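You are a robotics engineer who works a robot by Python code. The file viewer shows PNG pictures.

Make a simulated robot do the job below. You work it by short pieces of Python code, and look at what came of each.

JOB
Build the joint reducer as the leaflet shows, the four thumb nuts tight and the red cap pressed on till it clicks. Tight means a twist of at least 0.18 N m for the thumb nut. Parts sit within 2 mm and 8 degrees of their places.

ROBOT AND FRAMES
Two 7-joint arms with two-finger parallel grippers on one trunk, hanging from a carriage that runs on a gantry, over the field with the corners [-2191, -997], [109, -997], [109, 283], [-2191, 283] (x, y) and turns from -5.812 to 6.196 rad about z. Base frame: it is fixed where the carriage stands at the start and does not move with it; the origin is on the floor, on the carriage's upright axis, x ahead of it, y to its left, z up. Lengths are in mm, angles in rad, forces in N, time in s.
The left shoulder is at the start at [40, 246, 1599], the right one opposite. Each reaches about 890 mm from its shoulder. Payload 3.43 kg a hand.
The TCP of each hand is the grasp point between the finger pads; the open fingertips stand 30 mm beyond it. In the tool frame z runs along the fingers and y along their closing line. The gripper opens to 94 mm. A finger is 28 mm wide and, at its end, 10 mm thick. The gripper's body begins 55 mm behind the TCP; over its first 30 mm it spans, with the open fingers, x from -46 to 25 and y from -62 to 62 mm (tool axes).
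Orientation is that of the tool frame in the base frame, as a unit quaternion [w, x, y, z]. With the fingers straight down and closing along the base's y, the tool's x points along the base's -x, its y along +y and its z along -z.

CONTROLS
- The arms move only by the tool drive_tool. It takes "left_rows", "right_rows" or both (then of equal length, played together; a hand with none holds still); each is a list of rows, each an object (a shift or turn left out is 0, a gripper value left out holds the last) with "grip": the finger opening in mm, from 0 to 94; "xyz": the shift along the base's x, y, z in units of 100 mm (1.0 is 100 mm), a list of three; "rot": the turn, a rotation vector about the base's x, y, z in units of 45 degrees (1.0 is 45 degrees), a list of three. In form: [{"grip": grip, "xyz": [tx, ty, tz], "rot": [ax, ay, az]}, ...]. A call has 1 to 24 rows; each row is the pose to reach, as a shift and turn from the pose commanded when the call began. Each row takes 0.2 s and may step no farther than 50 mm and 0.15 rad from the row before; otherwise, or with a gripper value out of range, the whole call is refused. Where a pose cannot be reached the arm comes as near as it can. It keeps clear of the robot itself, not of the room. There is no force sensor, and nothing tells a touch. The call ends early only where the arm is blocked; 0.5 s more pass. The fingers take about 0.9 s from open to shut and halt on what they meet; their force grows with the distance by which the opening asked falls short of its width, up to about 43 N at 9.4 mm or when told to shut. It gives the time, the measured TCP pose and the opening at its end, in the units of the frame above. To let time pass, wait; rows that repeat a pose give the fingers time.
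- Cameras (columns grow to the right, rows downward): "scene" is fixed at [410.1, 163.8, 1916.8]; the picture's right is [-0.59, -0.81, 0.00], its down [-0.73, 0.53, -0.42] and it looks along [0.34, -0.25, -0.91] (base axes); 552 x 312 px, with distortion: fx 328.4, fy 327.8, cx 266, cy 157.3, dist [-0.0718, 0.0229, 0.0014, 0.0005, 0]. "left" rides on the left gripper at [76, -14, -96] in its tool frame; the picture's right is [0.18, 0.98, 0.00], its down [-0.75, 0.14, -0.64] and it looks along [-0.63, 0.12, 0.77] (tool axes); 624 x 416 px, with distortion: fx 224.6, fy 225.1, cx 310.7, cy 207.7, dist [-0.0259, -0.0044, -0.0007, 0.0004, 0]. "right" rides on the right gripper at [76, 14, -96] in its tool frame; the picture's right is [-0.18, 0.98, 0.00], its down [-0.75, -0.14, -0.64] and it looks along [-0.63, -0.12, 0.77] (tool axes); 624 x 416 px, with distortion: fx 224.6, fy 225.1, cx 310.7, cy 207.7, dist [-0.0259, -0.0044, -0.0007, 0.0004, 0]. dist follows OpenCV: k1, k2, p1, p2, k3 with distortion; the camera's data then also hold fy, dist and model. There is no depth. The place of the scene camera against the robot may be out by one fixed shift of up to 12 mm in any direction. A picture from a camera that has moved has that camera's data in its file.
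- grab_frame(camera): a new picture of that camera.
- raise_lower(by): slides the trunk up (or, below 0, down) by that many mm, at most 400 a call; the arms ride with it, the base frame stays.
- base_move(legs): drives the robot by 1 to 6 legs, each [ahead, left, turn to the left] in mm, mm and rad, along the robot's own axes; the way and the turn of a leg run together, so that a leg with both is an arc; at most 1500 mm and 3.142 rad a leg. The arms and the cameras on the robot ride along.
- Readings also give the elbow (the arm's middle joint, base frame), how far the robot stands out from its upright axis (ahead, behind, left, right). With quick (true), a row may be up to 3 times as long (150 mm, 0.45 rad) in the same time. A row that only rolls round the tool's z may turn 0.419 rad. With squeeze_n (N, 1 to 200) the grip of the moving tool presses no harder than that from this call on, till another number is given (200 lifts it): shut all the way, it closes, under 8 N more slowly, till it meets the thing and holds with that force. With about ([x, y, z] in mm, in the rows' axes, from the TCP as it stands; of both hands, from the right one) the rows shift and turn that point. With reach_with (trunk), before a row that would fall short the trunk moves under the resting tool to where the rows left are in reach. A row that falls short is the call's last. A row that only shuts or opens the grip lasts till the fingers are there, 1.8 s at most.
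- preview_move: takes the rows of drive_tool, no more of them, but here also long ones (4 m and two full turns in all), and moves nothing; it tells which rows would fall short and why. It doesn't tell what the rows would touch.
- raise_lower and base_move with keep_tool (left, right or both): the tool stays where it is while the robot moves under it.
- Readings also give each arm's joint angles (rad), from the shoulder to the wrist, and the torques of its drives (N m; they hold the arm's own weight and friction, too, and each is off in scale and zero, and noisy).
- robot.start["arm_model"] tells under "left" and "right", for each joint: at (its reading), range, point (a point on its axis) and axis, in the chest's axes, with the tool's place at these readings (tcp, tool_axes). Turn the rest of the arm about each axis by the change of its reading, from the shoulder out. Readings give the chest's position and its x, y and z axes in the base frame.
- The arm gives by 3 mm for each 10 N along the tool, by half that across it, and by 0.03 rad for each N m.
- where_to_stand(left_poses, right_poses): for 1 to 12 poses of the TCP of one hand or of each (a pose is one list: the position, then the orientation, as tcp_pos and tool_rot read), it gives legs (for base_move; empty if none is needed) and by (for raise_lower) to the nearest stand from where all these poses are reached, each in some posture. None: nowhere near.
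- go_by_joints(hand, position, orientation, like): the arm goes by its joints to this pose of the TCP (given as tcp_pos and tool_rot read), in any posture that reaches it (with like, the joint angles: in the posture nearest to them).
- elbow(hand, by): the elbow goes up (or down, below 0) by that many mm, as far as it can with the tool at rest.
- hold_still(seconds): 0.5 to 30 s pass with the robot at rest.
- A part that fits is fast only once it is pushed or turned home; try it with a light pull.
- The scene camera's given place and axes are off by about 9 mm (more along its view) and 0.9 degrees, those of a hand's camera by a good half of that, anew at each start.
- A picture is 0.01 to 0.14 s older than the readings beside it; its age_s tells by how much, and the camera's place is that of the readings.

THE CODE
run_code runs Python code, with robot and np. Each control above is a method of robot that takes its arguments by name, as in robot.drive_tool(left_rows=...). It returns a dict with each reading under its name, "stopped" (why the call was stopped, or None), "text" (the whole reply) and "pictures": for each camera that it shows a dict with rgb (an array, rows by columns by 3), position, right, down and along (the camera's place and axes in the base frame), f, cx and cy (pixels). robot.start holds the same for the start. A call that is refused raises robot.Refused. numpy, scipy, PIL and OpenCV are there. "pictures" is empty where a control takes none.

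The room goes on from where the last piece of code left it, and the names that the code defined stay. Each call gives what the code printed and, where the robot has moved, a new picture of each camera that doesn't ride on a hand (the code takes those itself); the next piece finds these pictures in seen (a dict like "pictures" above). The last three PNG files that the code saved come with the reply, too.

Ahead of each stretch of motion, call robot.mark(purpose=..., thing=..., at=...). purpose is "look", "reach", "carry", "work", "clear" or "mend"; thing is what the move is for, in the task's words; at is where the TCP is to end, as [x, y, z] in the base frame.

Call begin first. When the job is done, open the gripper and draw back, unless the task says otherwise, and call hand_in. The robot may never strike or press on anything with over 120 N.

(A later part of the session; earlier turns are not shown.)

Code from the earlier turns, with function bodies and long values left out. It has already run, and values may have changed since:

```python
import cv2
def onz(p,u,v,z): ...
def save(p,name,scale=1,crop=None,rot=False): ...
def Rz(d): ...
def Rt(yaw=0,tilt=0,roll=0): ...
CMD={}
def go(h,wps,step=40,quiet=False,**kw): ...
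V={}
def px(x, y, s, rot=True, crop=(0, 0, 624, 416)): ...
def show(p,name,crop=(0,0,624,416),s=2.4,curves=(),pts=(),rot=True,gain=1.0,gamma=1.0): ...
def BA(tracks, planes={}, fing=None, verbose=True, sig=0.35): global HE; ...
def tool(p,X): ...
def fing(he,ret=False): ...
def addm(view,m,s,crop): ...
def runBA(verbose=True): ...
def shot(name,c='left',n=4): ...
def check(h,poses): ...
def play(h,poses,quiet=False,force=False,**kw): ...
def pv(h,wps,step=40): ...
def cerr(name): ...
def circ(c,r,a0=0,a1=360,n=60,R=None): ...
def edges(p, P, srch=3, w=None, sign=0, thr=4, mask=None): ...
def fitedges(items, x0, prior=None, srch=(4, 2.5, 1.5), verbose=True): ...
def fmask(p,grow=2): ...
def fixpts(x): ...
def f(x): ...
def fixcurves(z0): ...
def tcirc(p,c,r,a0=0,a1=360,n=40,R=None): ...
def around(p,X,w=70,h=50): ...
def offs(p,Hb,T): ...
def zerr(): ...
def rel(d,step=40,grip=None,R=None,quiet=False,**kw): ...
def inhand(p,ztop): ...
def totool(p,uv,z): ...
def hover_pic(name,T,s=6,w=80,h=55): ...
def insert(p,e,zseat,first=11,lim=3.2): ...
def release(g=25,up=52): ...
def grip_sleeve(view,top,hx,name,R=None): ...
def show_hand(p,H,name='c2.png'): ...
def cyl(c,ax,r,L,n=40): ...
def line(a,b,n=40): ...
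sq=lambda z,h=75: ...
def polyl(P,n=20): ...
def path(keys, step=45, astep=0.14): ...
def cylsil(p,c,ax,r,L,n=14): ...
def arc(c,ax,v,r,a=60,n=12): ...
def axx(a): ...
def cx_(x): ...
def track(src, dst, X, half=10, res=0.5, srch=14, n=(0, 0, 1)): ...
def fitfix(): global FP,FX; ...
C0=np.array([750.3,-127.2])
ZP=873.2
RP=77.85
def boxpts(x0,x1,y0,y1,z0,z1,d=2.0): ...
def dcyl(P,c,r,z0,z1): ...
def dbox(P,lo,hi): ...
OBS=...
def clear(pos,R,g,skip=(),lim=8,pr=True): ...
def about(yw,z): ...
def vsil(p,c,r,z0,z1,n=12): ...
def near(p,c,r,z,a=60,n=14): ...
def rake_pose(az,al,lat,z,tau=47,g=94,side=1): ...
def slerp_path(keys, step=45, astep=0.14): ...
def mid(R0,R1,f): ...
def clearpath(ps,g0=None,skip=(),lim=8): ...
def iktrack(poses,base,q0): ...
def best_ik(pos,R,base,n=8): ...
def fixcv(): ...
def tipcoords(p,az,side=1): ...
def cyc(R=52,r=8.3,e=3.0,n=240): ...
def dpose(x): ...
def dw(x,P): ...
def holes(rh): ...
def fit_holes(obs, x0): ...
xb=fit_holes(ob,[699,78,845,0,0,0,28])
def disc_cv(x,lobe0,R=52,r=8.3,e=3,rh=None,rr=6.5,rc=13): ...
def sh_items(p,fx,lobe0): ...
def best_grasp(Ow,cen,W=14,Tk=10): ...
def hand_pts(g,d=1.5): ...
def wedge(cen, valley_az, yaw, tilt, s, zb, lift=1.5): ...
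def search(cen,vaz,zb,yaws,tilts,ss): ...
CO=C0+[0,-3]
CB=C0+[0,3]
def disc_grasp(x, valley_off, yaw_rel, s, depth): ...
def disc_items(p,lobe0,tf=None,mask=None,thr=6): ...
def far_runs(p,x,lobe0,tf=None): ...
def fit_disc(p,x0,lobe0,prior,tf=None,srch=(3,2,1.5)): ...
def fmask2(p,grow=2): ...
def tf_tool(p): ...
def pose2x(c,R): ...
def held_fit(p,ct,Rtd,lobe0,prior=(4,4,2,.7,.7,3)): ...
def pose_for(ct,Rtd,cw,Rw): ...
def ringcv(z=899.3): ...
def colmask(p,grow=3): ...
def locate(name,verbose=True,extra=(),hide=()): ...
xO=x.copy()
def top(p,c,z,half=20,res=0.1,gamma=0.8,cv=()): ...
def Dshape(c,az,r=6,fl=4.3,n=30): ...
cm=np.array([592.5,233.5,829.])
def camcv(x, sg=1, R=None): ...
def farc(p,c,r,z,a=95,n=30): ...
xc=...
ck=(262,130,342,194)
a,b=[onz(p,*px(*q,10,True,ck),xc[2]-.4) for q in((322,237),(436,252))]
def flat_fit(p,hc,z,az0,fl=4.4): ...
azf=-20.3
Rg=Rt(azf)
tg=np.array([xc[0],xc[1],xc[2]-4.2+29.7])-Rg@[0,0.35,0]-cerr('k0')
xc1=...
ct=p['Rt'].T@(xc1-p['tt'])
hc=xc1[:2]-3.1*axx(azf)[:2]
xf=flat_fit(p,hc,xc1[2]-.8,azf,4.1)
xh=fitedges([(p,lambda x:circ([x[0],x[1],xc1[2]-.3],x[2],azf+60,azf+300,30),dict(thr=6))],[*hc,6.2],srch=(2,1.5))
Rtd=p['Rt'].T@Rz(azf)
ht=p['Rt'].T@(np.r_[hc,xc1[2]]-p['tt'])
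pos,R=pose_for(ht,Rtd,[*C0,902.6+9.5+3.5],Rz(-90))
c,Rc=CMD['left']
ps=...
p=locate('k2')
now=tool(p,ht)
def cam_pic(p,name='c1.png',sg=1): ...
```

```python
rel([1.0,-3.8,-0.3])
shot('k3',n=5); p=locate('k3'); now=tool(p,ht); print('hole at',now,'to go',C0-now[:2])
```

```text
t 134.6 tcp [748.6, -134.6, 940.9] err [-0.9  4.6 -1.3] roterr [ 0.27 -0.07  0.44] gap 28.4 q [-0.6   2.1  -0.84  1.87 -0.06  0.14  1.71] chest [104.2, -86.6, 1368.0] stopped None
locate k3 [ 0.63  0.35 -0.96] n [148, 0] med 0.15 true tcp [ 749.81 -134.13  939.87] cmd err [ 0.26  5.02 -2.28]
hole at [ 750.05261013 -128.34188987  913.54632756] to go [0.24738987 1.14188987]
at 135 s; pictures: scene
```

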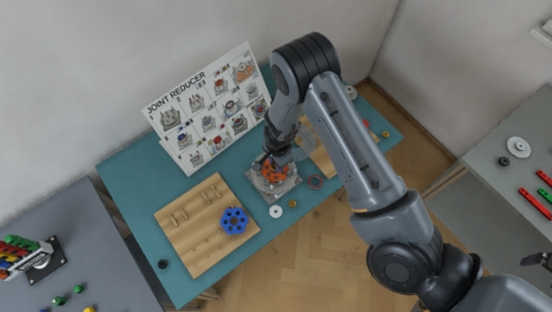

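```python
z0=zerr(); c=CMD['left'][0].copy()
go('left',[(c+[0.3,2.0,-0.5],None,None),(c+[0.3,2.2,-7.5],None,None,2.5)]); print('dz',zerr()-z0)
shot('k4',n=5); p=locate('k4'); now=tool(p,ht); print('hole at',now,'to go',C0-now[:2]); cam_pic(p)
```

```text
t 135.9 tcp [749.3, -133.0, 935.4] err [-0.5  4.   0.7] roterr [ 0.44 -0.07  0.44] gap 28.4 q [-0.61  2.09 -0.83  1.86 -0.07  0.13  1.7 ] chest [104.1, -86.4, 1368.0] stopped None
dz 2.0
locate k4 [ 0.62  0.15 -0.94] n [146, 0] med 0.12 true tcp [ 749.89 -132.93  934.23] cmd err [ 0.04  4.02 -0.43]
hole at [ 750.14727369 -127.05797094  907.92150033] to go [ 0.15272631 -0.14202906]
at 136 s; pictures: scene, c1.png
```

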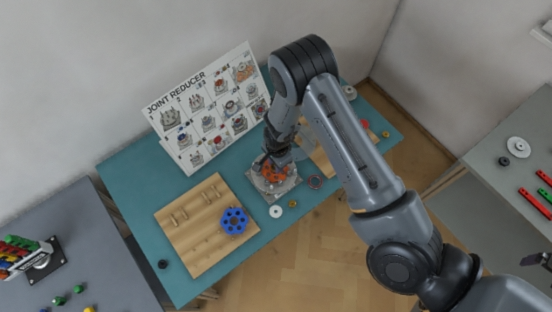

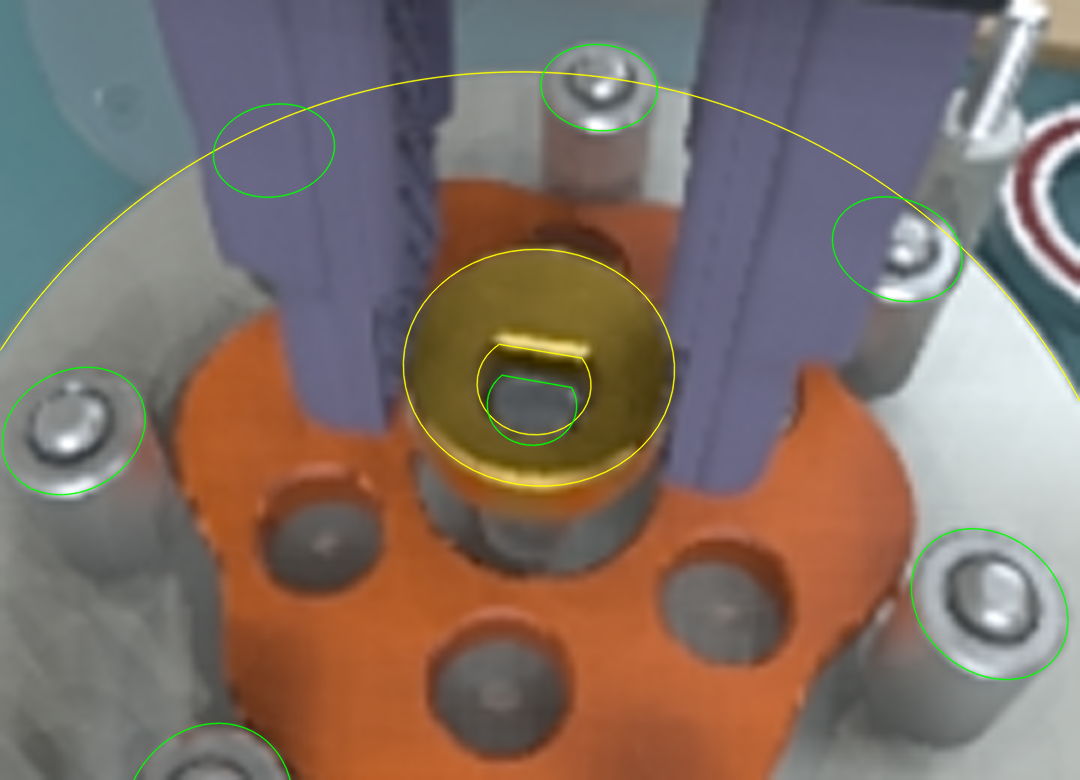

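```python
z0=zerr(); c=CMD['left'][0].copy()
go('left',[(c+[0,0.3,-14],None,None,7),(c+[0,0.5,-21.6],None,None,2.6)]); print('dz',zerr()-z0)
shot('k5',n=5); p=locate('k5'); now=tool(p,ht); print('hole at',now,'to go',C0-now[:2]); cam_pic(p)
```

```text
t 137.4 tcp [750.4, -133.7, 914.9] err [0.6 2.8 1.8] roterr [0.52 0.01 0.28] gap 28.4 q [-0.65  2.03 -0.77  1.82 -0.1   0.12  1.68] chest [104.4, -86.1, 1368.2] stopped None
dz 1.1000000000000227
locate k5 [ 0.11  0.72 -0.1 ] n [151, 0] med 0.15 true tcp [ 750.09 -133.    914.69] cmd err [0.24 3.46 1.63]
hole at [ 750.28630184 -127.07800711  888.39079208] to go [ 0.01369816 -0.12199289]
at 137 s; pictures: scene, c1.png
```

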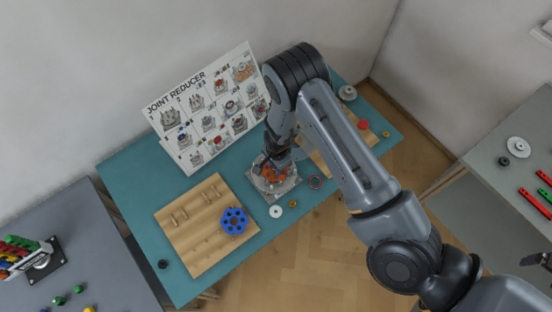

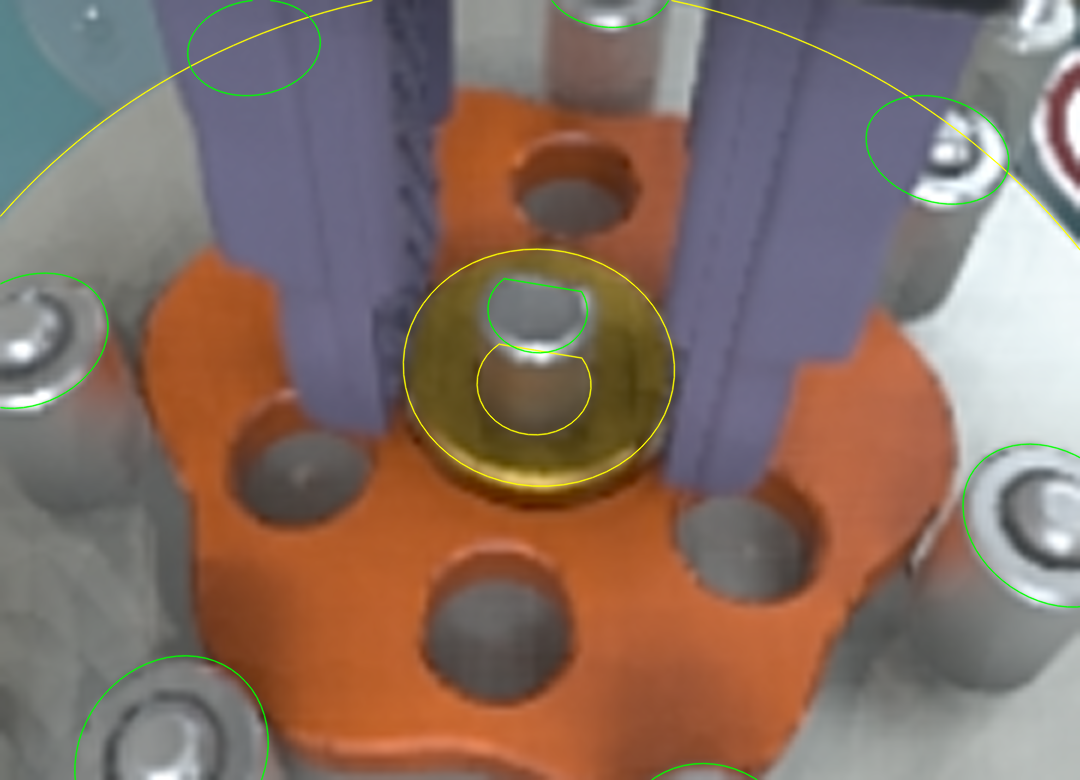

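```python
rel([0,0,-2.2],quiet=True)
c=CMD['left'][0].copy()
robot.mark(purpose='clear',thing='brass cam',at=[float(a) for a in c+[0,0,12]])
go('left',[(c,None,35),(c+[0,0,12],None,None)])
shot('k6',n=6); p=locate('k6')
x=fit_disc(p,xO,False,(3,3,.3,1,1,4),srch=(3,2,1.5))
cc_=np.r_[CO,883.5]
show(p,'c1.png',around(p,cc_,70,50),8,[circ([*CO,883.4],14.6)],gamma=0.7)
```

```text
t 139.0 tcp [751.0, -135.8, 924.2] err [1.2 0.7 1.3] roterr [ 0.19 -0.15  0.12] gap 35.5 q [-0.62  2.05 -0.8   1.83 -0.09  0.13  1.68] chest [104.3, -86.8, 1367.9] stopped None
locate k6 [ 0.46 -0.31 -0.47] n [149, 0] med 0.13 true tcp [ 751.93 -136.    923.2 ] cmd err [2.08 0.46 0.35]
fit [ 7.5043e+02 -1.3073e+02  8.8270e+02 -4.7000e-01  7.0000e-02  2.8980e+01] n [25, 29, 29, 3, 30, 10, 43, 11, 8, 62] med 0.25
at 139 s; pictures: scene, c1.png
```

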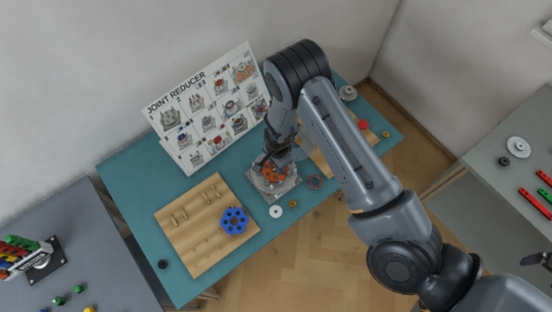

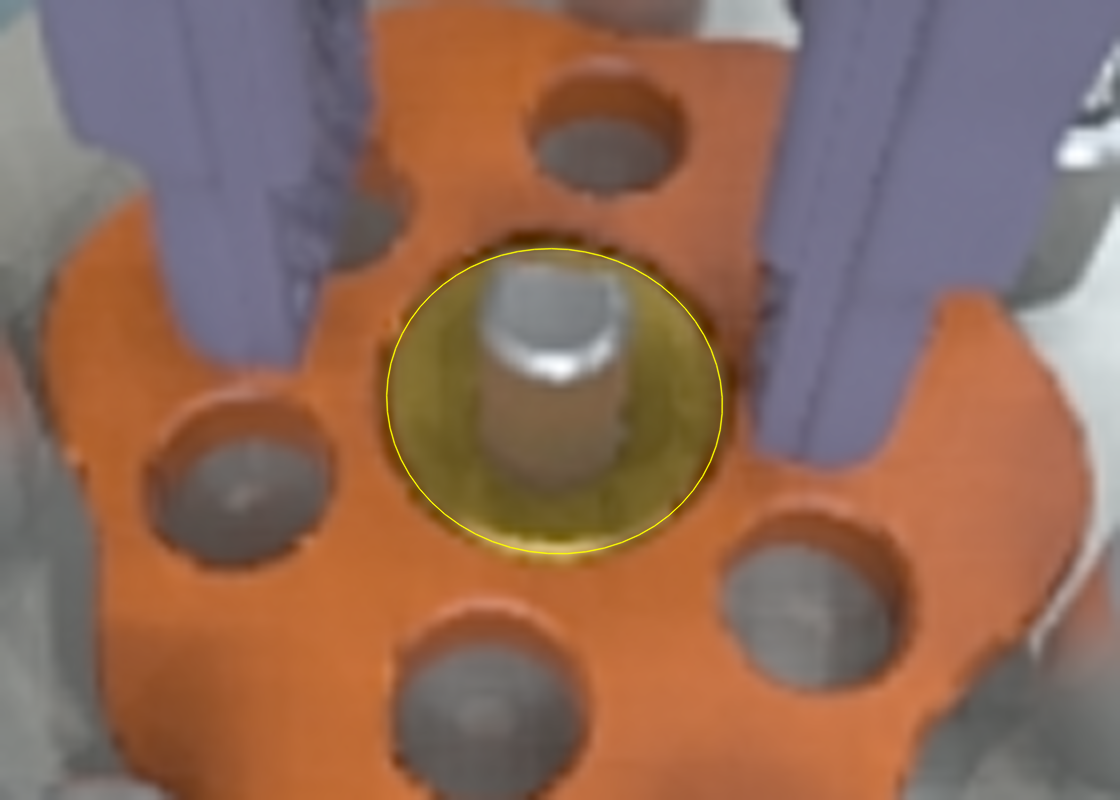

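```python
items=[]
for k in ('b1','g5','b2'):
    q=V[k]; items+=[(q,lambda x,q=q:farc(q,x,x[3],x[2]-.3,80),dict(thr=8)),(q,lambda x,q=q:near(q,x,x[3],x[2]-x[4],50,20),dict(thr=4)),(q,lambda x:circ(x[:3],x[5],n=24),dict(thr=8))]
xw=fitedges(items,[646,-56.3,824,22,4,6.5],srch=(3,2,1.5))
OBS['nutA']=lambda P:dcyl(P,(633,-116.3),13,819,834)
Rg=Rt(-25); clear([646,-56.3,849.8],Rg,56,lim=12)
c,Rc=CMD['left']; wm=xw[:3].copy()
ps=slerp_path([(c,Rc,35),(c+[-2,2,42],mid(Rc,Rg,.1),40),((690,-80,968),mid(Rc,Rg,.6),56),((640,-54,935),Rg,58),((644,-56,872),Rg,58)],step=42)
clearpath(ps,35,lim=6)
robot.mark(purpose='reach',thing='white washer',at=[646,-56,850])
play('left',ps)
p=shot('l0',n=6)
def wash_items(q): M=fmask(q,1); return [(q,lambda x:farc(q,x,xw[3],x[2]-.3,85),dict(thr=8,mask=M)),(q,lambda x:near(q,x,xw[3],x[2]-xw[4],60,20),dict(thr=4,mask=M)),(q,lambda x:circ(x[:3],xw[5],n=24),dict(thr=8))]
x1=fitedges(wash_items(p),wm,prior=[9,9,1],srch=(5,3,1.5))
show(p,'c1.png',around(p,x1,110,70),5,fixcv()+[circ(x1,xw[3]),circ(x1,xw[5]),circ(x1-[0,0,xw[4]],xw[3])])
```

```text
fit [ 6.4468e+02 -5.7670e+01  8.2258e+02  2.2170e+01  1.1000e-01  6.4600e+00] n [30, 20, 24, 30, 20, 24, 30, 20, 24] med 0.27
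[646.  -56.3 849.8] 56 [(0.8, 'f+', 'table'), (0.8, 'f-', 'table'), (4.0, 'f-', 'nutA'), (7.6, 'body', 'post2')]
t 141.8 tcp [641.1, -52.5, 872.2] err [-2.9  3.5  0.2] roterr [ 0.22 -0.05  0.04] gap 58.0 q [-0.34  1.83 -1.18  2.03 -0.05 -0.22  2.61] chest [103.9, -86.4, 1371.1] stopped None
fit [645.9  -56.01 823.64] n [30, 19, 24] med 0.14
at 142 s; pictures: scene, c1.png
```

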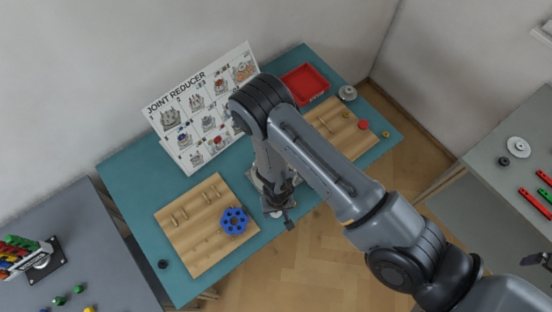

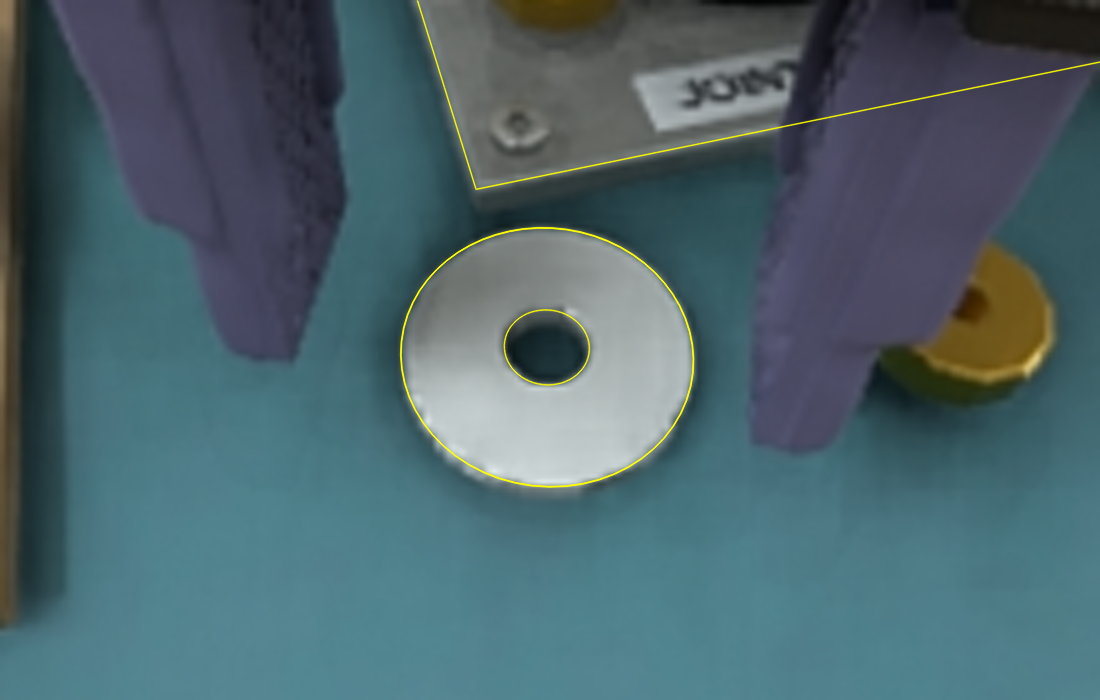

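```python
tg=np.array([x1[0],x1[1],x1[2]-3.3+29.7+0.3])-Rg@[0,0.35,0]-cerr('l0')*[.8,.8,1]
go('left',[(tg+[0,0,10],Rg,54,15),(tg+[0,0,1.0],Rg,None,9)])
p=shot('l1',n=5); x2=fitedges(wash_items(p),x1,prior=[9,9,3],srch=(5,3,1.5)); ct=p['Rt'].T@(x2-p['tt']); print('washer top in tool',np.round(ct,2))
a_=-25; th=fitedges([(p,lambda x:circ(x2-[0,0,x[0]],6.45,a_-40,a_+40,12),dict(thr=4)),(p,lambda x:near(p,x2,22.1,x2[2]-x[0],40,20),dict(thr=4,w=[1,0,0]))],[3.3],srch=(1.5,1.2))
show(p,'c1.png',around(p,x2,80,55),7,[circ(x2,xw[3]),circ(x2,xw[5])],gamma=0.7)
```

```text
t 142.5 tcp [646.0, -56.9, 851.6] err [-2.3  2.5  0.3] roterr [ 0.22 -0.05  0.04] gap 54.3 q [-0.33  1.76 -1.14  1.96 -0.1  -0.21  2.6 ] chest [103.9, -86.5, 1371.2] stopped None
fit [645.83 -56.18 822.87] n [30, 20, 24] med 0.18
washer top in tool [ 0.15  0.88 28.39]
fit [0.88] n [5, 15] med 0.08
at 143 s; pictures: scene, c1.png
```

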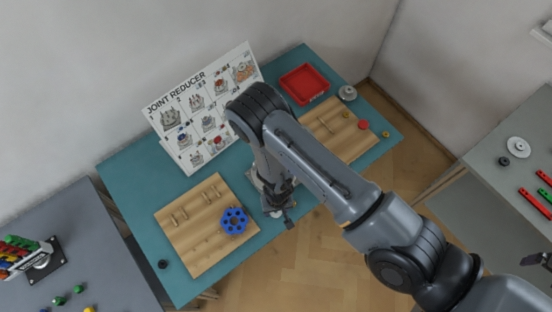

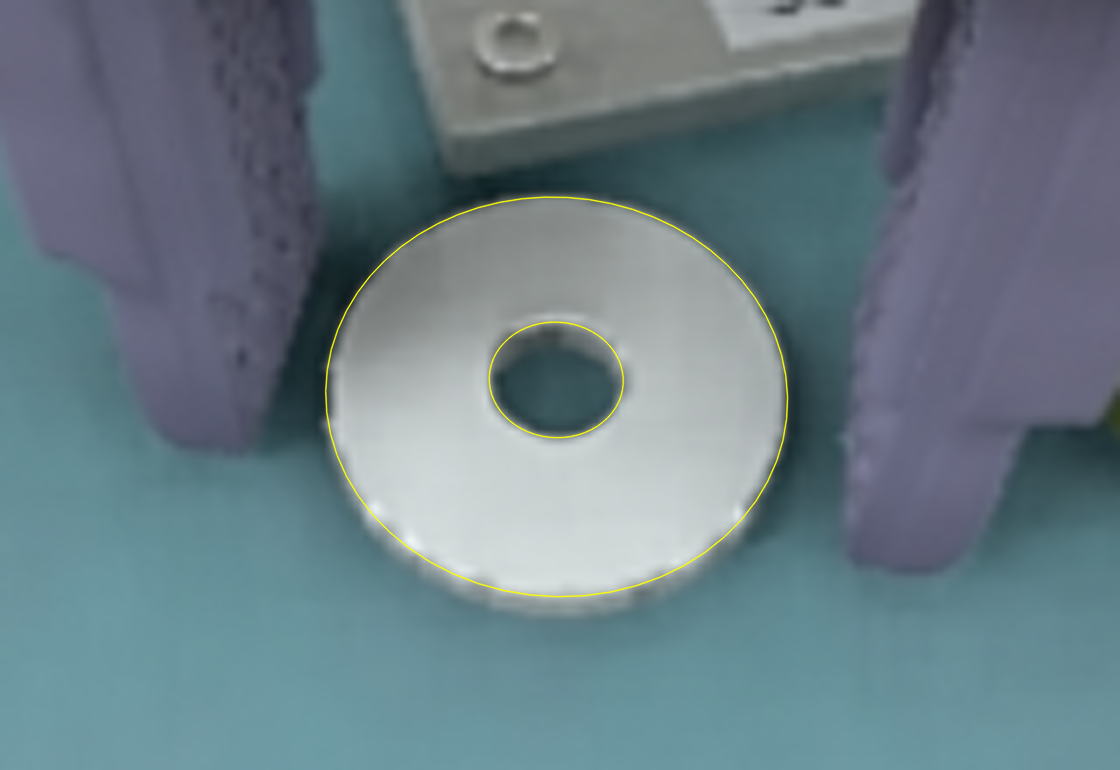

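```python
xw[4]=4.0; xw[3]=22.1
c,Rc=CMD['left']
go('left',[(c+Rc@[0,0.4,2.0],None,None),(None,None,0)])
c,Rc=CMD['left']; ct=np.array([0.15,0.35,26.4]); R=Rt(-60); pos=np.r_[C0,902.6+4+4.5]-R@ct
robot.mark(purpose='carry',thing='white washer',at=[float(a) for a in pos-[0,0,24]])
ps=slerp_path([(c,Rc,None),(c+[-4,2,45],Rc,None),(c+[5,-12,108],mid(Rc,R,.3),None),(pos+[-25,15,30],mid(Rc,R,.9),None),(pos+[-2,-1,14],R,None),(pos+[-1,-3.5,1],R,None)],step=40)
clearpath(ps,44,lim=6,skip=('table',))
play('left',ps)
shot('l2',n=6); p=locate('l2',hide=[tool(V['l2'],circ(ct,25))])
x2=fitedges(wash_items(p),tool(p,ct),prior=[9,9,.7],srch=(4,2,1.5)); ct=p['Rt'].T@(x2-p['tt']); print('in tool',np.round(ct,2),'to go',C0-x2[:2])
show(p,'c1.png',around(p,x2,90,65),6,[circ(x2,xw[3]),circ(x2,xw[5]),circ([*C0,ZP],RP,n=200)]+ringcv(),gamma=0.9)
```

```text
t 143.9 tcp [648.2, -57.1, 849.4] err [-0.3  1.9  0.1] roterr [ 0.02  0.11 -0.07] gap 42.6 q [-0.33  1.76 -1.15  1.96 -0.09 -0.21  2.59] chest [104.0, -86.6, 1371.2] stopped None
t 145.7 tcp [750.4, -127.9, 936.6] err [ 1.3  3.1 -1.9] roterr [ 0.08 -0.31 -0.  ] gap 42.6 q [-0.46  2.04 -0.92  1.87 -0.14  0.12  2.15] chest [103.8, -86.4, 1370.8] stopped None
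locate l2 [-1.53  1.62  0.11] n [121, 0] med 0.12 true tcp [ 748.2  -126.03  937.61] cmd err [-0.87  4.98 -0.89]
fit [ 747.87 -124.78  910.84] n [27, 17, 20] med 0.2
in tool [ 1.26  0.22 26.77] to go [ 2.42894895 -2.42328663]
at 146 s; pictures: scene, c1.png
```

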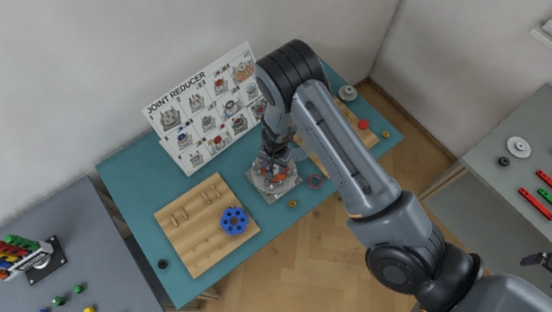

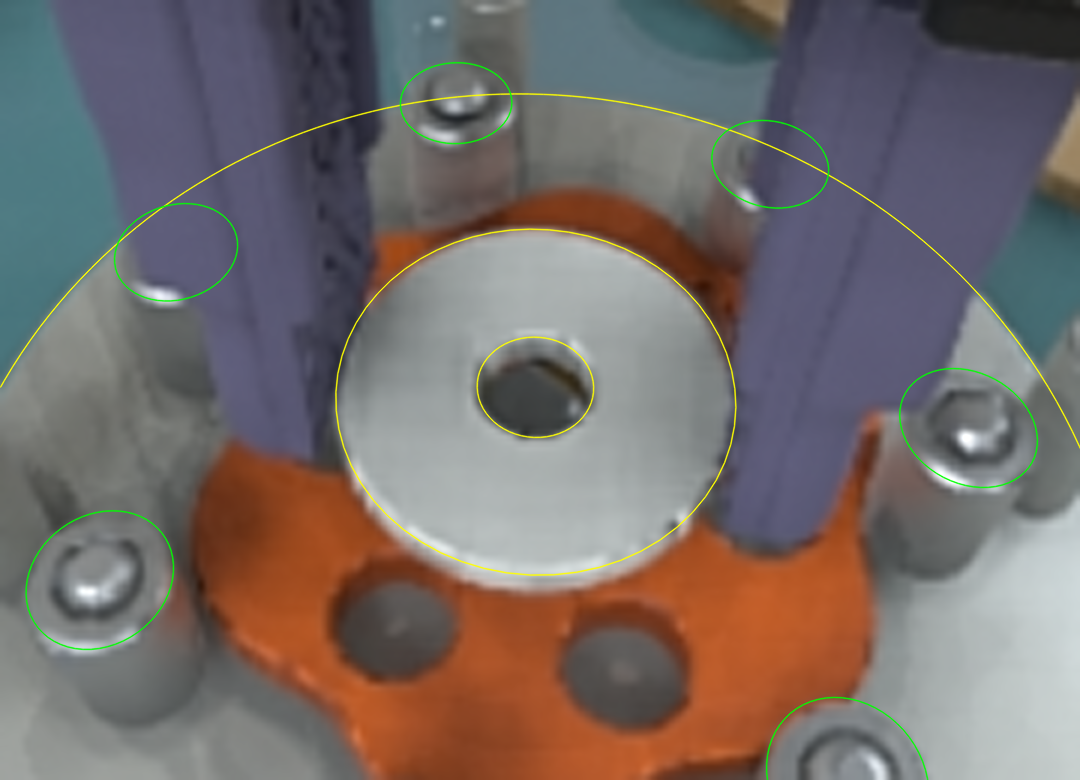

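```python
z0=zerr(); c=CMD['left'][0].copy()
go('left',[(c+[2.2,-1.4,-2],None,None),(c+[2.2,-1.3,-10],None,None,3)],quiet=True); print('dz',zerr()-z0)
shot('l3',n=4); p=locate('l3',hide=[tool(V['l3'],circ(ct,25))]); now=tool(p,ct); print(now,C0-now[:2])
if now[2]<903.5 and np.linalg.norm(C0-now[:2])<1.6:
    rel([*(C0-now[:2])*.5,886.8-now[2]],8)
    shot('l4',n=4); p=locate('l4',hide=[tool(V['l4'],circ(ct,25))]); now=tool(p,ct); print(now,C0-now[:2])
show(p,'c1.png',around(p,now,70,50),6,[circ(now,xw[3]),circ(now,xw[5])],gamma=0.9)
```

```text
dz 0.7999999999999545
locate l3 [ 0.29 -0.48  1.57] n [127, 0] med 0.17 true tcp [ 750.96 -129.2   929.81] cmd err [-0.32  3.1   1.31]
[ 750.45090264 -127.81663263  903.04605955] [-0.15090264  0.61663263]
t 147.8 tcp [752.3, -129.4, 914.4] err [1.1 2.6 2.1] roterr [ 0.27  0.24 -0.  ] gap 42.3 q [-0.49  1.96 -0.85  1.81 -0.2   0.11  2.13] chest [104.1, -86.1, 1370.8] stopped None
locate l4 [-0.43  0.08 -0.05] n [133, 0] med 0.22 true tcp [ 751.11 -129.23  914.8 ] cmd err [-0.09  2.77  2.55]
[ 750.56720445 -127.88966103  888.04125928] [-0.26720445  0.68966103]
at 148 s; pictures: scene, c1.png
```

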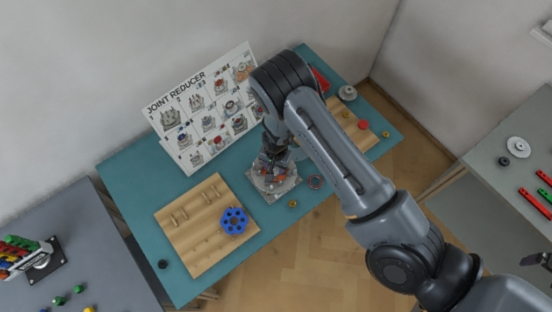

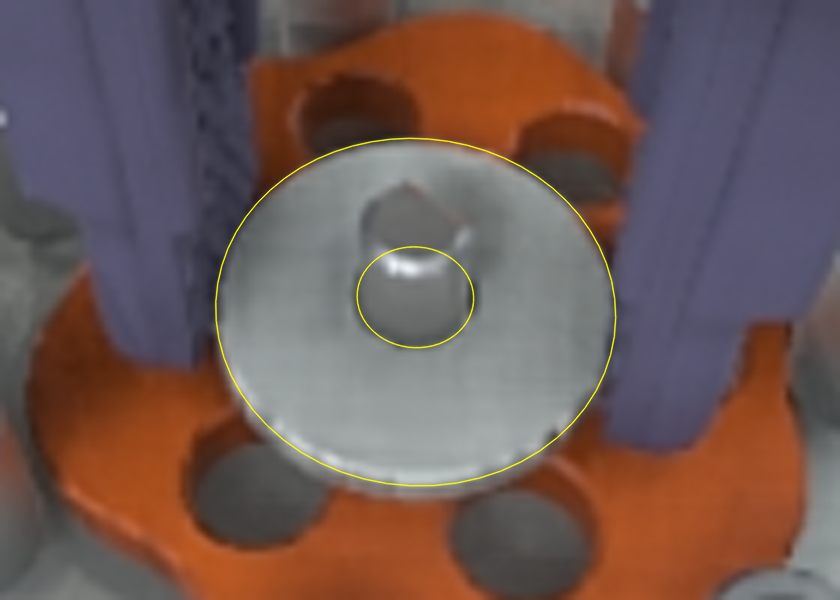

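```python
rel([0,0,-1.3],quiet=True)
c,Rc=CMD['left']; robot.mark(purpose='clear',thing='white washer',at=[float(a) for a in c+[0,0,50]])
go('left',[(c,None,48),(c+[0,0,25],None,None,25),(c+[0,2,52],None,None,28)],quiet=True)
shot('l5',n=4); p=locate('l5'); x2=fitedges(wash_items(p),[*C0,886.8],prior=[9,9,3],srch=(3,2,1.5))
c,Rc=CMD['left']; Rg=Rt(-30); cm=np.array([724.5,339,828.5])
ps=slerp_path([(c,Rc,48),(c+[-2,70,10],mid(Rc,Rg,.2),46),((722,300,925),mid(Rc,Rg,.92),46),(cm+[0,-1,50],Rg,46)],step=48)
robot.mark(purpose='reach',thing='black cam',at=[724,339,855])
play('left',ps)
p=shot('m0',n=8)
show(p,'c1.png',around(p,cm,40,32),10,camcv([*(cm+3*axx(-30)),-30],-1),gamma=0.5); print(around(p,cm,40,32))
```

```text
locate l5 [ 0.97 -0.56 -0.38] n [130, 0] med 0.18 true tcp [ 751.3  -127.5   963.06] cmd err [0.11 2.5  0.1 ]
fit [ 751.04 -128.51  886.38] n [30, 17, 18] med 0.25
t 152.4 tcp [725.9, 339.6, 876.5] err [ 1.4  1.6 -2. ] roterr [0.03 0.11 0.45] gap 46.4 q [-0.75  1.18 -2.    0.78  1.12  0.04  2.87] chest [104.1, -86.3, 1371.3] stopped None
(261, 127, 341, 191)
at 152 s; pictures: scene, c1.png
```

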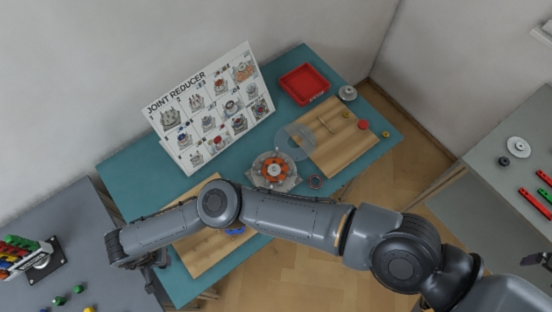

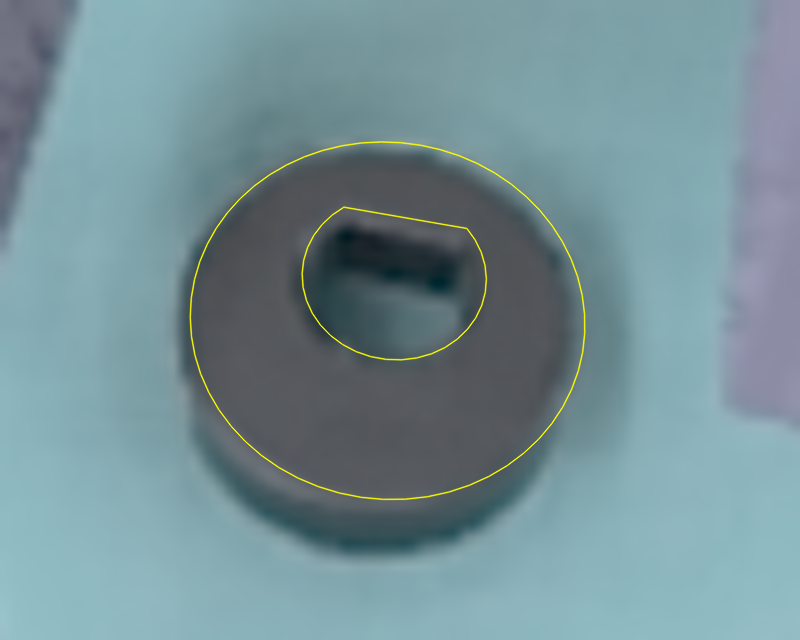

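```python
xc=fitedges([(p,lambda x:farc(p,x,14.95,x[2]-0.6),dict(thr=5)),(p,lambda x:near(p,x,14.8,x[2]-x[3]+.3,55,20),dict(thr=5))],[724,340,827.8,9],prior=[9,9,1.5,3],srch=(3,2,1.5))
def flat_fit(p,hc,z,az0,fl=4.4,thr=1.0):
    f=lambda x:line(np.r_[hc,z]+x[1]*axx(x[0])+3.4*axx(x[0]+90),np.r_[hc,z]+x[1]*axx(x[0])-3.4*axx(x[0]+90),12)
    return fitedges([(p,f,dict(thr=thr))],[az0,fl],srch=(2,1.5))
hc=xc[:2]+3.05*axx(-34)[:2]
xf=flat_fit(p,hc,xc[2]-.8,-34,4.1); xf2=flat_fit(p,hc,xc[2]-8.3,-34,4.1)
xh=fitedges([(p,lambda x:circ([x[0],x[1],xc[2]-.3],x[2],-34+60,-34+300,30),dict(thr=2))],[*hc,6.3],srch=(2,1.5)); print('ecc',np.linalg.norm(xc[:2]-xh[:2]),np.degrees(np.arctan2(*(xh[:2]-xc[:2])[::-1])))
save(np.hstack([top(p,xc,xc[2]-.5,18,0.07,0.45,[Dshape([*hc,0],-34,7,5)]),top(V['j0'],xc+[1.5,0.8,0],xc[2]+1.5,18,0.07,0.45,[Dshape([*(hc+[1.5,.8]),0],-34,7,5)])]),'c1.png')
```

```text
fit [724.66 339.73 827.88   9.41] n [30, 20] med 0.09
fit [-34.07   4.29] n [12] med 0.05
fit [-35.43   4.17] n [12] med 0.05
fit [726.58 338.8    6.08] n [30] med 0.27
ecc 2.1345998817433465 -25.738734365491066
Traceback (most recent call last):
  File "code90", line 9, in <module>
    save(np.hstack([top(p,xc,xc[2]-.5,18,0.07,0.45,[Dshape([*hc,0],-34,7,5)]),top(V['j0'],xc+[1.5,0.8,0],xc[2]+1.5,18,0.07,0.45,[Dshape([*(hc+[1.5,.8]),0],-34,7,5)])]),'c1.png')
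                                                                                          ~~^~~~~~~~~~~~
ValueError: operands could not be broadcast together with shapes (4,) (3,)
at 152 s; pictures: none, as the robot has not moved
```

```python
azf=-34.5; Rg=Rt(azf); tg=np.array([xc[0],xc[1],xc[2]-5.8+29.7])-Rg@[0,0.35,0]-cerr('m0')*[1,1,.6]
go('left',[(tg+[0,0,9],Rg,42,15),(tg,Rg,None,10),(None,None,0)])
p=shot('m1',n=6)
xc1=fitedges([(p,lambda x:farc(p,x,14.95,x[2]-0.6,60),dict(thr=4,mask=fmask(p,1))),(p,lambda x:near(p,x,14.8,x[2]-9.1,45,20),dict(thr=4,mask=fmask(p,1)))],xc[:3],prior=[9,9,.5],srch=(4,2,1.5))
ct=p['Rt'].T@(xc1-p['tt']); print('cam top in tool',np.round(ct,2))
hc=xc1[:2]+3.0*axx(azf)[:2]; xf=flat_fit(p,hc,xc1[2]-.8,azf,4.2); xf2=flat_fit(p,hc,xc1[2]-8.3,azf,4.2)
show(p,'c2.png',around(p,xc1,40,32),8,[Dshape([*hc,xc1[2]-.3],azf,6.4,4.3),circ([xc1[0],xc1[1],xc1[2]-.6],14.95),circ([xc1[0],xc1[1],xc1[2]-9.1],14.8)],gamma=0.45)
Rtd=p['Rt'].T@Rz(azf); ht=p['Rt'].T@(np.r_[hc,xc1[2]]-p['tt'])
pos,R=pose_for(ht,Rtd,[*C0,902.6+9+4.5],Rz(-90)); print(pos)
c,Rc=CMD['left']
robot.mark(purpose='carry',thing='black cam',at=[float(a) for a in pos-[0,0,20]])
ps=slerp_path([(c,Rc,None),(c+[0,-10,45],mid(Rc,R,.08),None),(pos+[-10,170,28],mid(Rc,R,.75),None),(pos+[-2,30,28],R,None),(pos+[-0.5,-1,12],R,None),(pos+[-0.5,-4.5,1.5],R,None)],step=45)
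play('left',ps)
shot('m2',n=6); p=locate('m2'); now=tool(p,ht); print('hole at',now,'to go',C0-now[:2],'flat az',np.degrees(np.arctan2(*(p['Rt']@Rtd[:,0])[1::-1])))
cam_pic(p,sg=-1)
```

```text
t 154.7 tcp [723.5, 339.8, 852.0] err [-0.   1.7 -0.8] roterr [0.03 0.11 0.06] gap 28.5 q [-0.75  1.11 -1.98  0.68  1.09  0.06  2.83] chest [103.9, -86.3, 1371.2] stopped None
fit [724.74 339.45 828.  ] n [30, 20] med 0.09
cam top in tool [-1.5   0.24 24.47]
fit [-38.63   4.54] n [12] med 0.1
fit [-34.54   4.2 ] n [12] med 0.09
[ 750.06170967 -122.7522798   940.57737363]
t 157.6 tcp [744.6, -127.8, 941.5] err [-5.  -0.5 -0.6] roterr [ 0.05 -0.    0.2 ] gap 28.5 q [-0.66  2.14 -0.86  1.88  0.03  0.13  1.73] chest [103.8, -86.1, 1371.1] stopped None
locate m2 [ 0.75  0.99 -0.86] n [134, 0] med 0.12 true tcp [ 745.72 -126.46  940.44] cmd err [-3.84  0.79 -1.63]
hole at [ 745.97642019 -130.88904034  915.96253648] to go [4.32357981 3.68904034] flat az -89.8483152258727
at 158 s; pictures: scene, c2.png, c1.png
```

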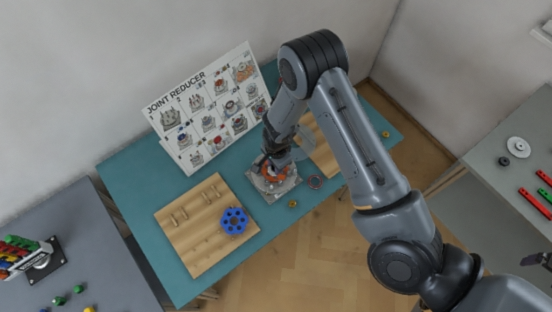

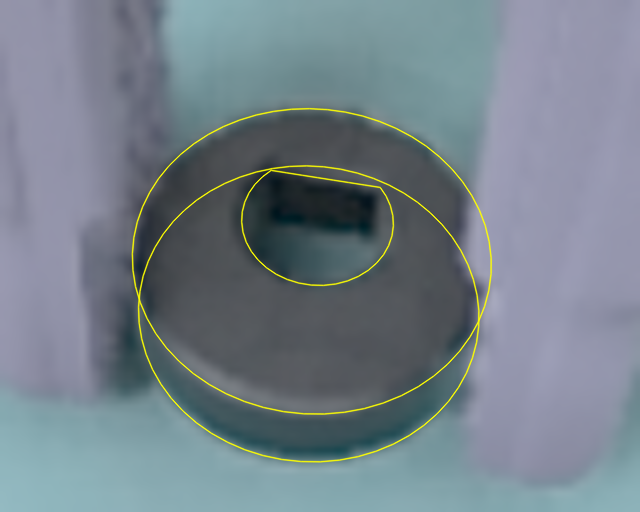

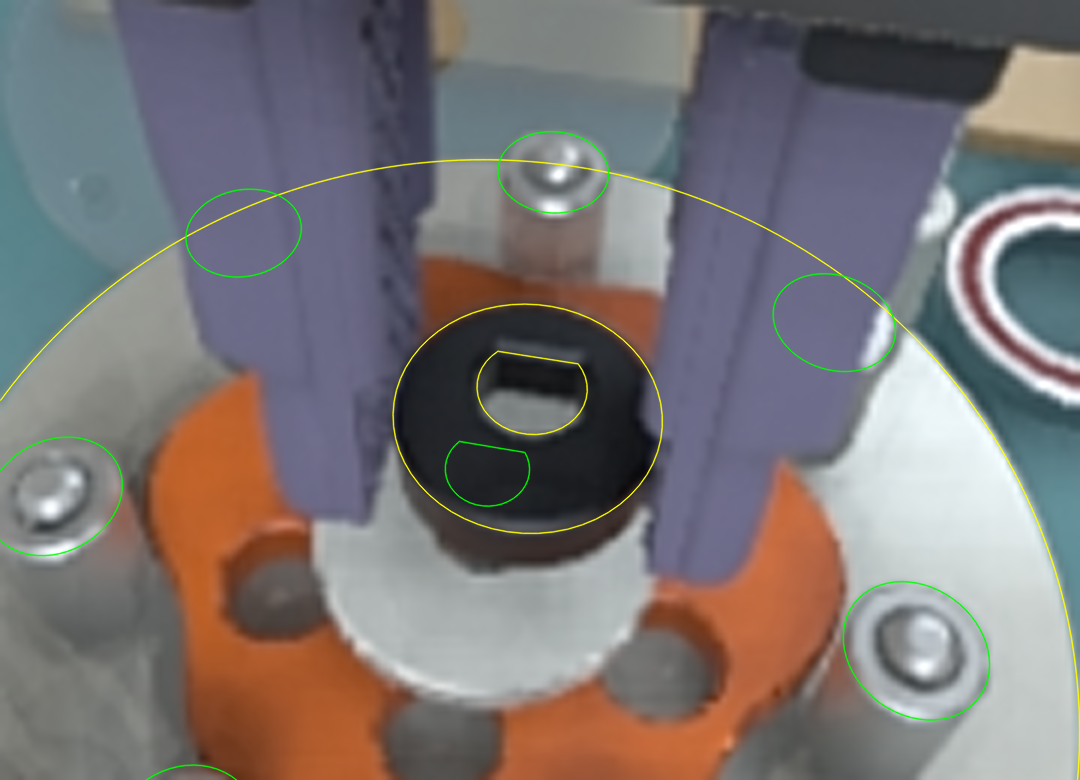

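```python
rel([3.8,3.9,-2.5])
shot('m3',n=5); p=locate('m3'); now=tool(p,ht); print('hole at',now,'to go',C0-now[:2])
```

```text
t 158.2 tcp [750.0, -122.6, 939.0] err [-3.4  0.8 -0.6] roterr [-0.03  0.08  0.2 ] gap 28.5 q [-0.66  2.12 -0.87  1.86  0.04  0.14  1.72] chest [103.9, -86.2, 1371.0] stopped None
locate m3 [ 0.83  0.33 -0.71] n [122, 0] med 0.15 true tcp [ 751.2  -122.13  938.52] cmd err [-2.16  1.22 -1.05]
hole at [ 751.41702191 -126.58992121  914.04896733] to go [-1.11702191 -0.61007879]
at 158 s; pictures: scene
```

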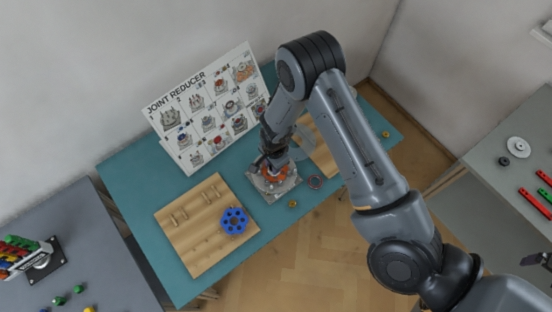

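```python
z0=zerr(); c=CMD['left'][0].copy()
go('left',[(c+[-1.7,-0.7,-1],None,None),(c+[-2.0,-0.8,-8.5],None,None,2.5)],quiet=True); print('dz',zerr()-z0)
shot('m4',n=4); p=locate('m4'); now=tool(p,ht); print(now,C0-now[:2])
if now[2]<908 and np.linalg.norm(C0-now[:2])<1.3:
    rel([*(C0-now[:2])*.5,894.6-now[2]],6)
    shot('m5',n=4); p=locate('m5'); now=tool(p,ht); print(now,C0-now[:2])
cam_pic(p,sg=-1)
```

```text
dz -1.2000000000000455
locate m4 [ 0.27  0.45 -0.14] n [125, 0] med 0.17 true tcp [ 750.62 -122.94  929.07] cmd err [-0.74  1.21 -2.  ]
[ 750.70073881 -127.44016751  904.60587066] [-0.40073881  0.24016751]
t 160.2 tcp [750.1, -123.8, 923.9] err [-1.1  0.2  2.8] roterr [-0.11 -0.    0.12] gap 28.5 q [-0.69  2.08 -0.82  1.83  0.01  0.12  1.7 ] chest [104.7, -86.2, 1371.0] stopped None
locate m5 [ 0.66 -0.51 -1.15] n [119, 0] med 0.16 true tcp [ 750.18 -122.9   922.26] cmd err [-0.98  1.13  1.19]
[ 750.40908017 -127.37166838  897.78852389] [-0.10908017  0.17166838]
at 160 s; pictures: scene, c1.png
```

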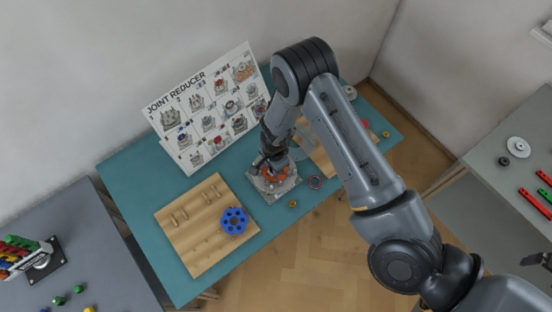

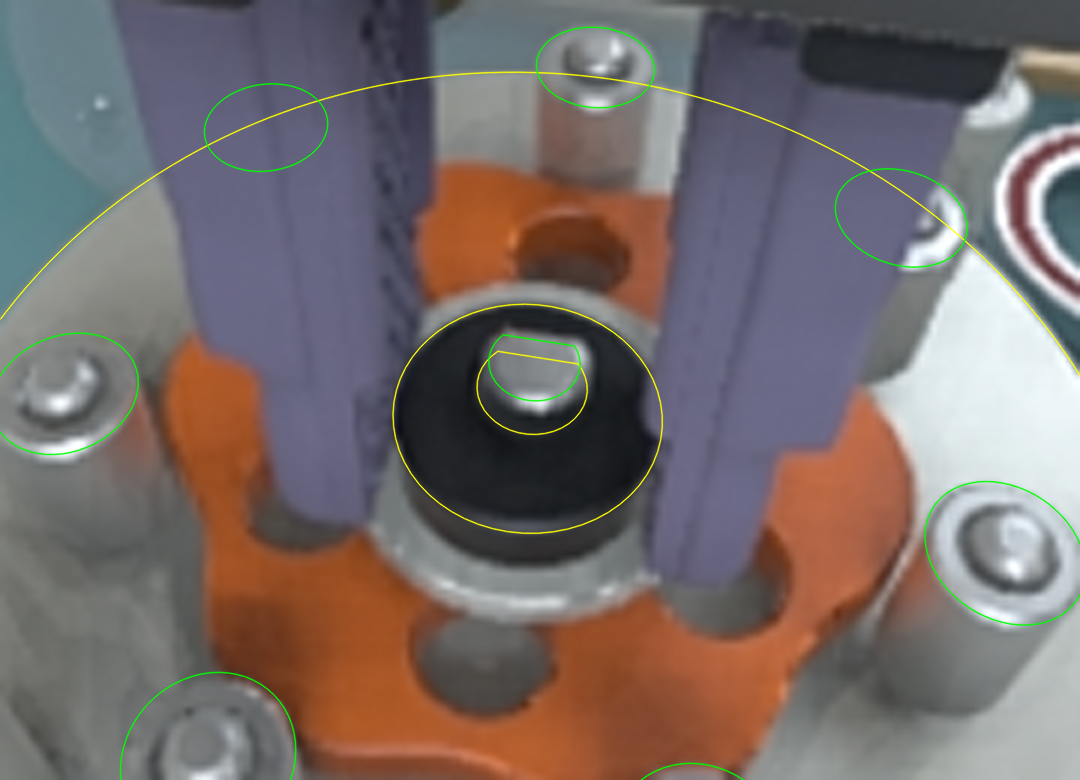

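```python
c,Rc=CMD['left']; robot.mark(purpose='clear',thing='black cam',at=[float(a) for a in c+[0,0,48]])
go('left',[(c+[0,0,1],None,38),(c+[0,0,22],None,None,25),(c+[0,2,48],None,None,28)],quiet=True)
shot('m6',n=5); p=locate('m6')
xk=fitedges([(p,lambda x:farc(p,x,14.95,x[2]-0.6,70),dict(thr=8)),(p,lambda x:near(p,x,14.8,x[2]-8.7,45,20),dict(thr=8))],[*CB,896.3],prior=[9,9,2],srch=(3,2,1.5))
show(p,'c2.png',around(p,[*C0,890],70,55),6,[circ(xk,14.6)],gamma=0.6)
tB,RB,gw=disc_grasp(xb,30,-60,13.5,3.8); print(tB,gw)
c,Rc=CMD['left']; preB=tB+RB@[0,0,-26]
ps=slerp_path([(c,Rc,38),(c+[-12,50,4],mid(Rc,RB,.25),70),(preB+[4,-15,45],mid(Rc,RB,.9),94),(preB,RB,94)],step=42)
clearpath(ps,38,lim=7)
robot.mark(purpose='reach',thing='blue disc',at=[float(a) for a in tB])
play('left',ps)
p=shot('n0',n=6)
def fmask(p,grow=2):
    a=np.asarray(p['rgb'],float); m=((a[...,2]>a[...,1]*1.13)&(a[...,0]>a[...,1]*0.98)&(a[...,0]<a[...,2])&(a[...,2]<a[...,0]*1.8)).astype(np.uint8)
    m=cv2.morphologyEx(m,cv2.MORPH_OPEN,np.ones((3,3),np.uint8)); m=cv2.dilate(m,np.ones((2*grow+1,2*grow+1),np.uint8))
    M=np.where(m>0,0,255).astype(np.uint8)
    cv2.fillPoly(M,[np.round([px(x,y,2.4) for x,y in [(285,0),(375,190),(378,230),(440,368),(1135,450),(1225,310),(1265,230),(1400,0)]]).astype(np.int32)],0)
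    return M
xj=fit_disc(p,xb[:6],True,[5,5,3,1,1,3],srch=(5,3,2,1.5))
show(p,'c1.png',(170,20,450,240),4,disc_cv(np.r_[xj,28],True,r=8.6,rr=7.62,rc=15.22),gamma=0.8)
```

```text
locate m6 [ 0.84 -0.98  0.14] n [126, 7] med 0.16 true tcp [ 750.81 -122.02  967.56] cmd err [-0.35  0.01 -1.51]
fit [ 750.49 -123.77  898.52] n [30, 20] med 0.06
[702.86989643  66.00007933 869.1024796 ] 85.20259567116346
t 162.9 tcp [698.9, 66.6, 894.6] err [-1.5 -0.8 -0.3] roterr [ 0.01 -0.05 -0.04] gap 94.3 q [-0.46  1.84 -1.52  1.88  0.49 -0.13  1.87] chest [104.9, -87.1, 1369.0] stopped None
fit [ 7.0034e+02  7.6310e+01  8.4155e+02 -3.6000e+00 -5.5600e+00 -6.4000e-01] n [30, 28, 28, 29, 30, 30, 48, 19, 105] med 0.14
at 163 s; pictures: scene, c2.png, c1.png
```

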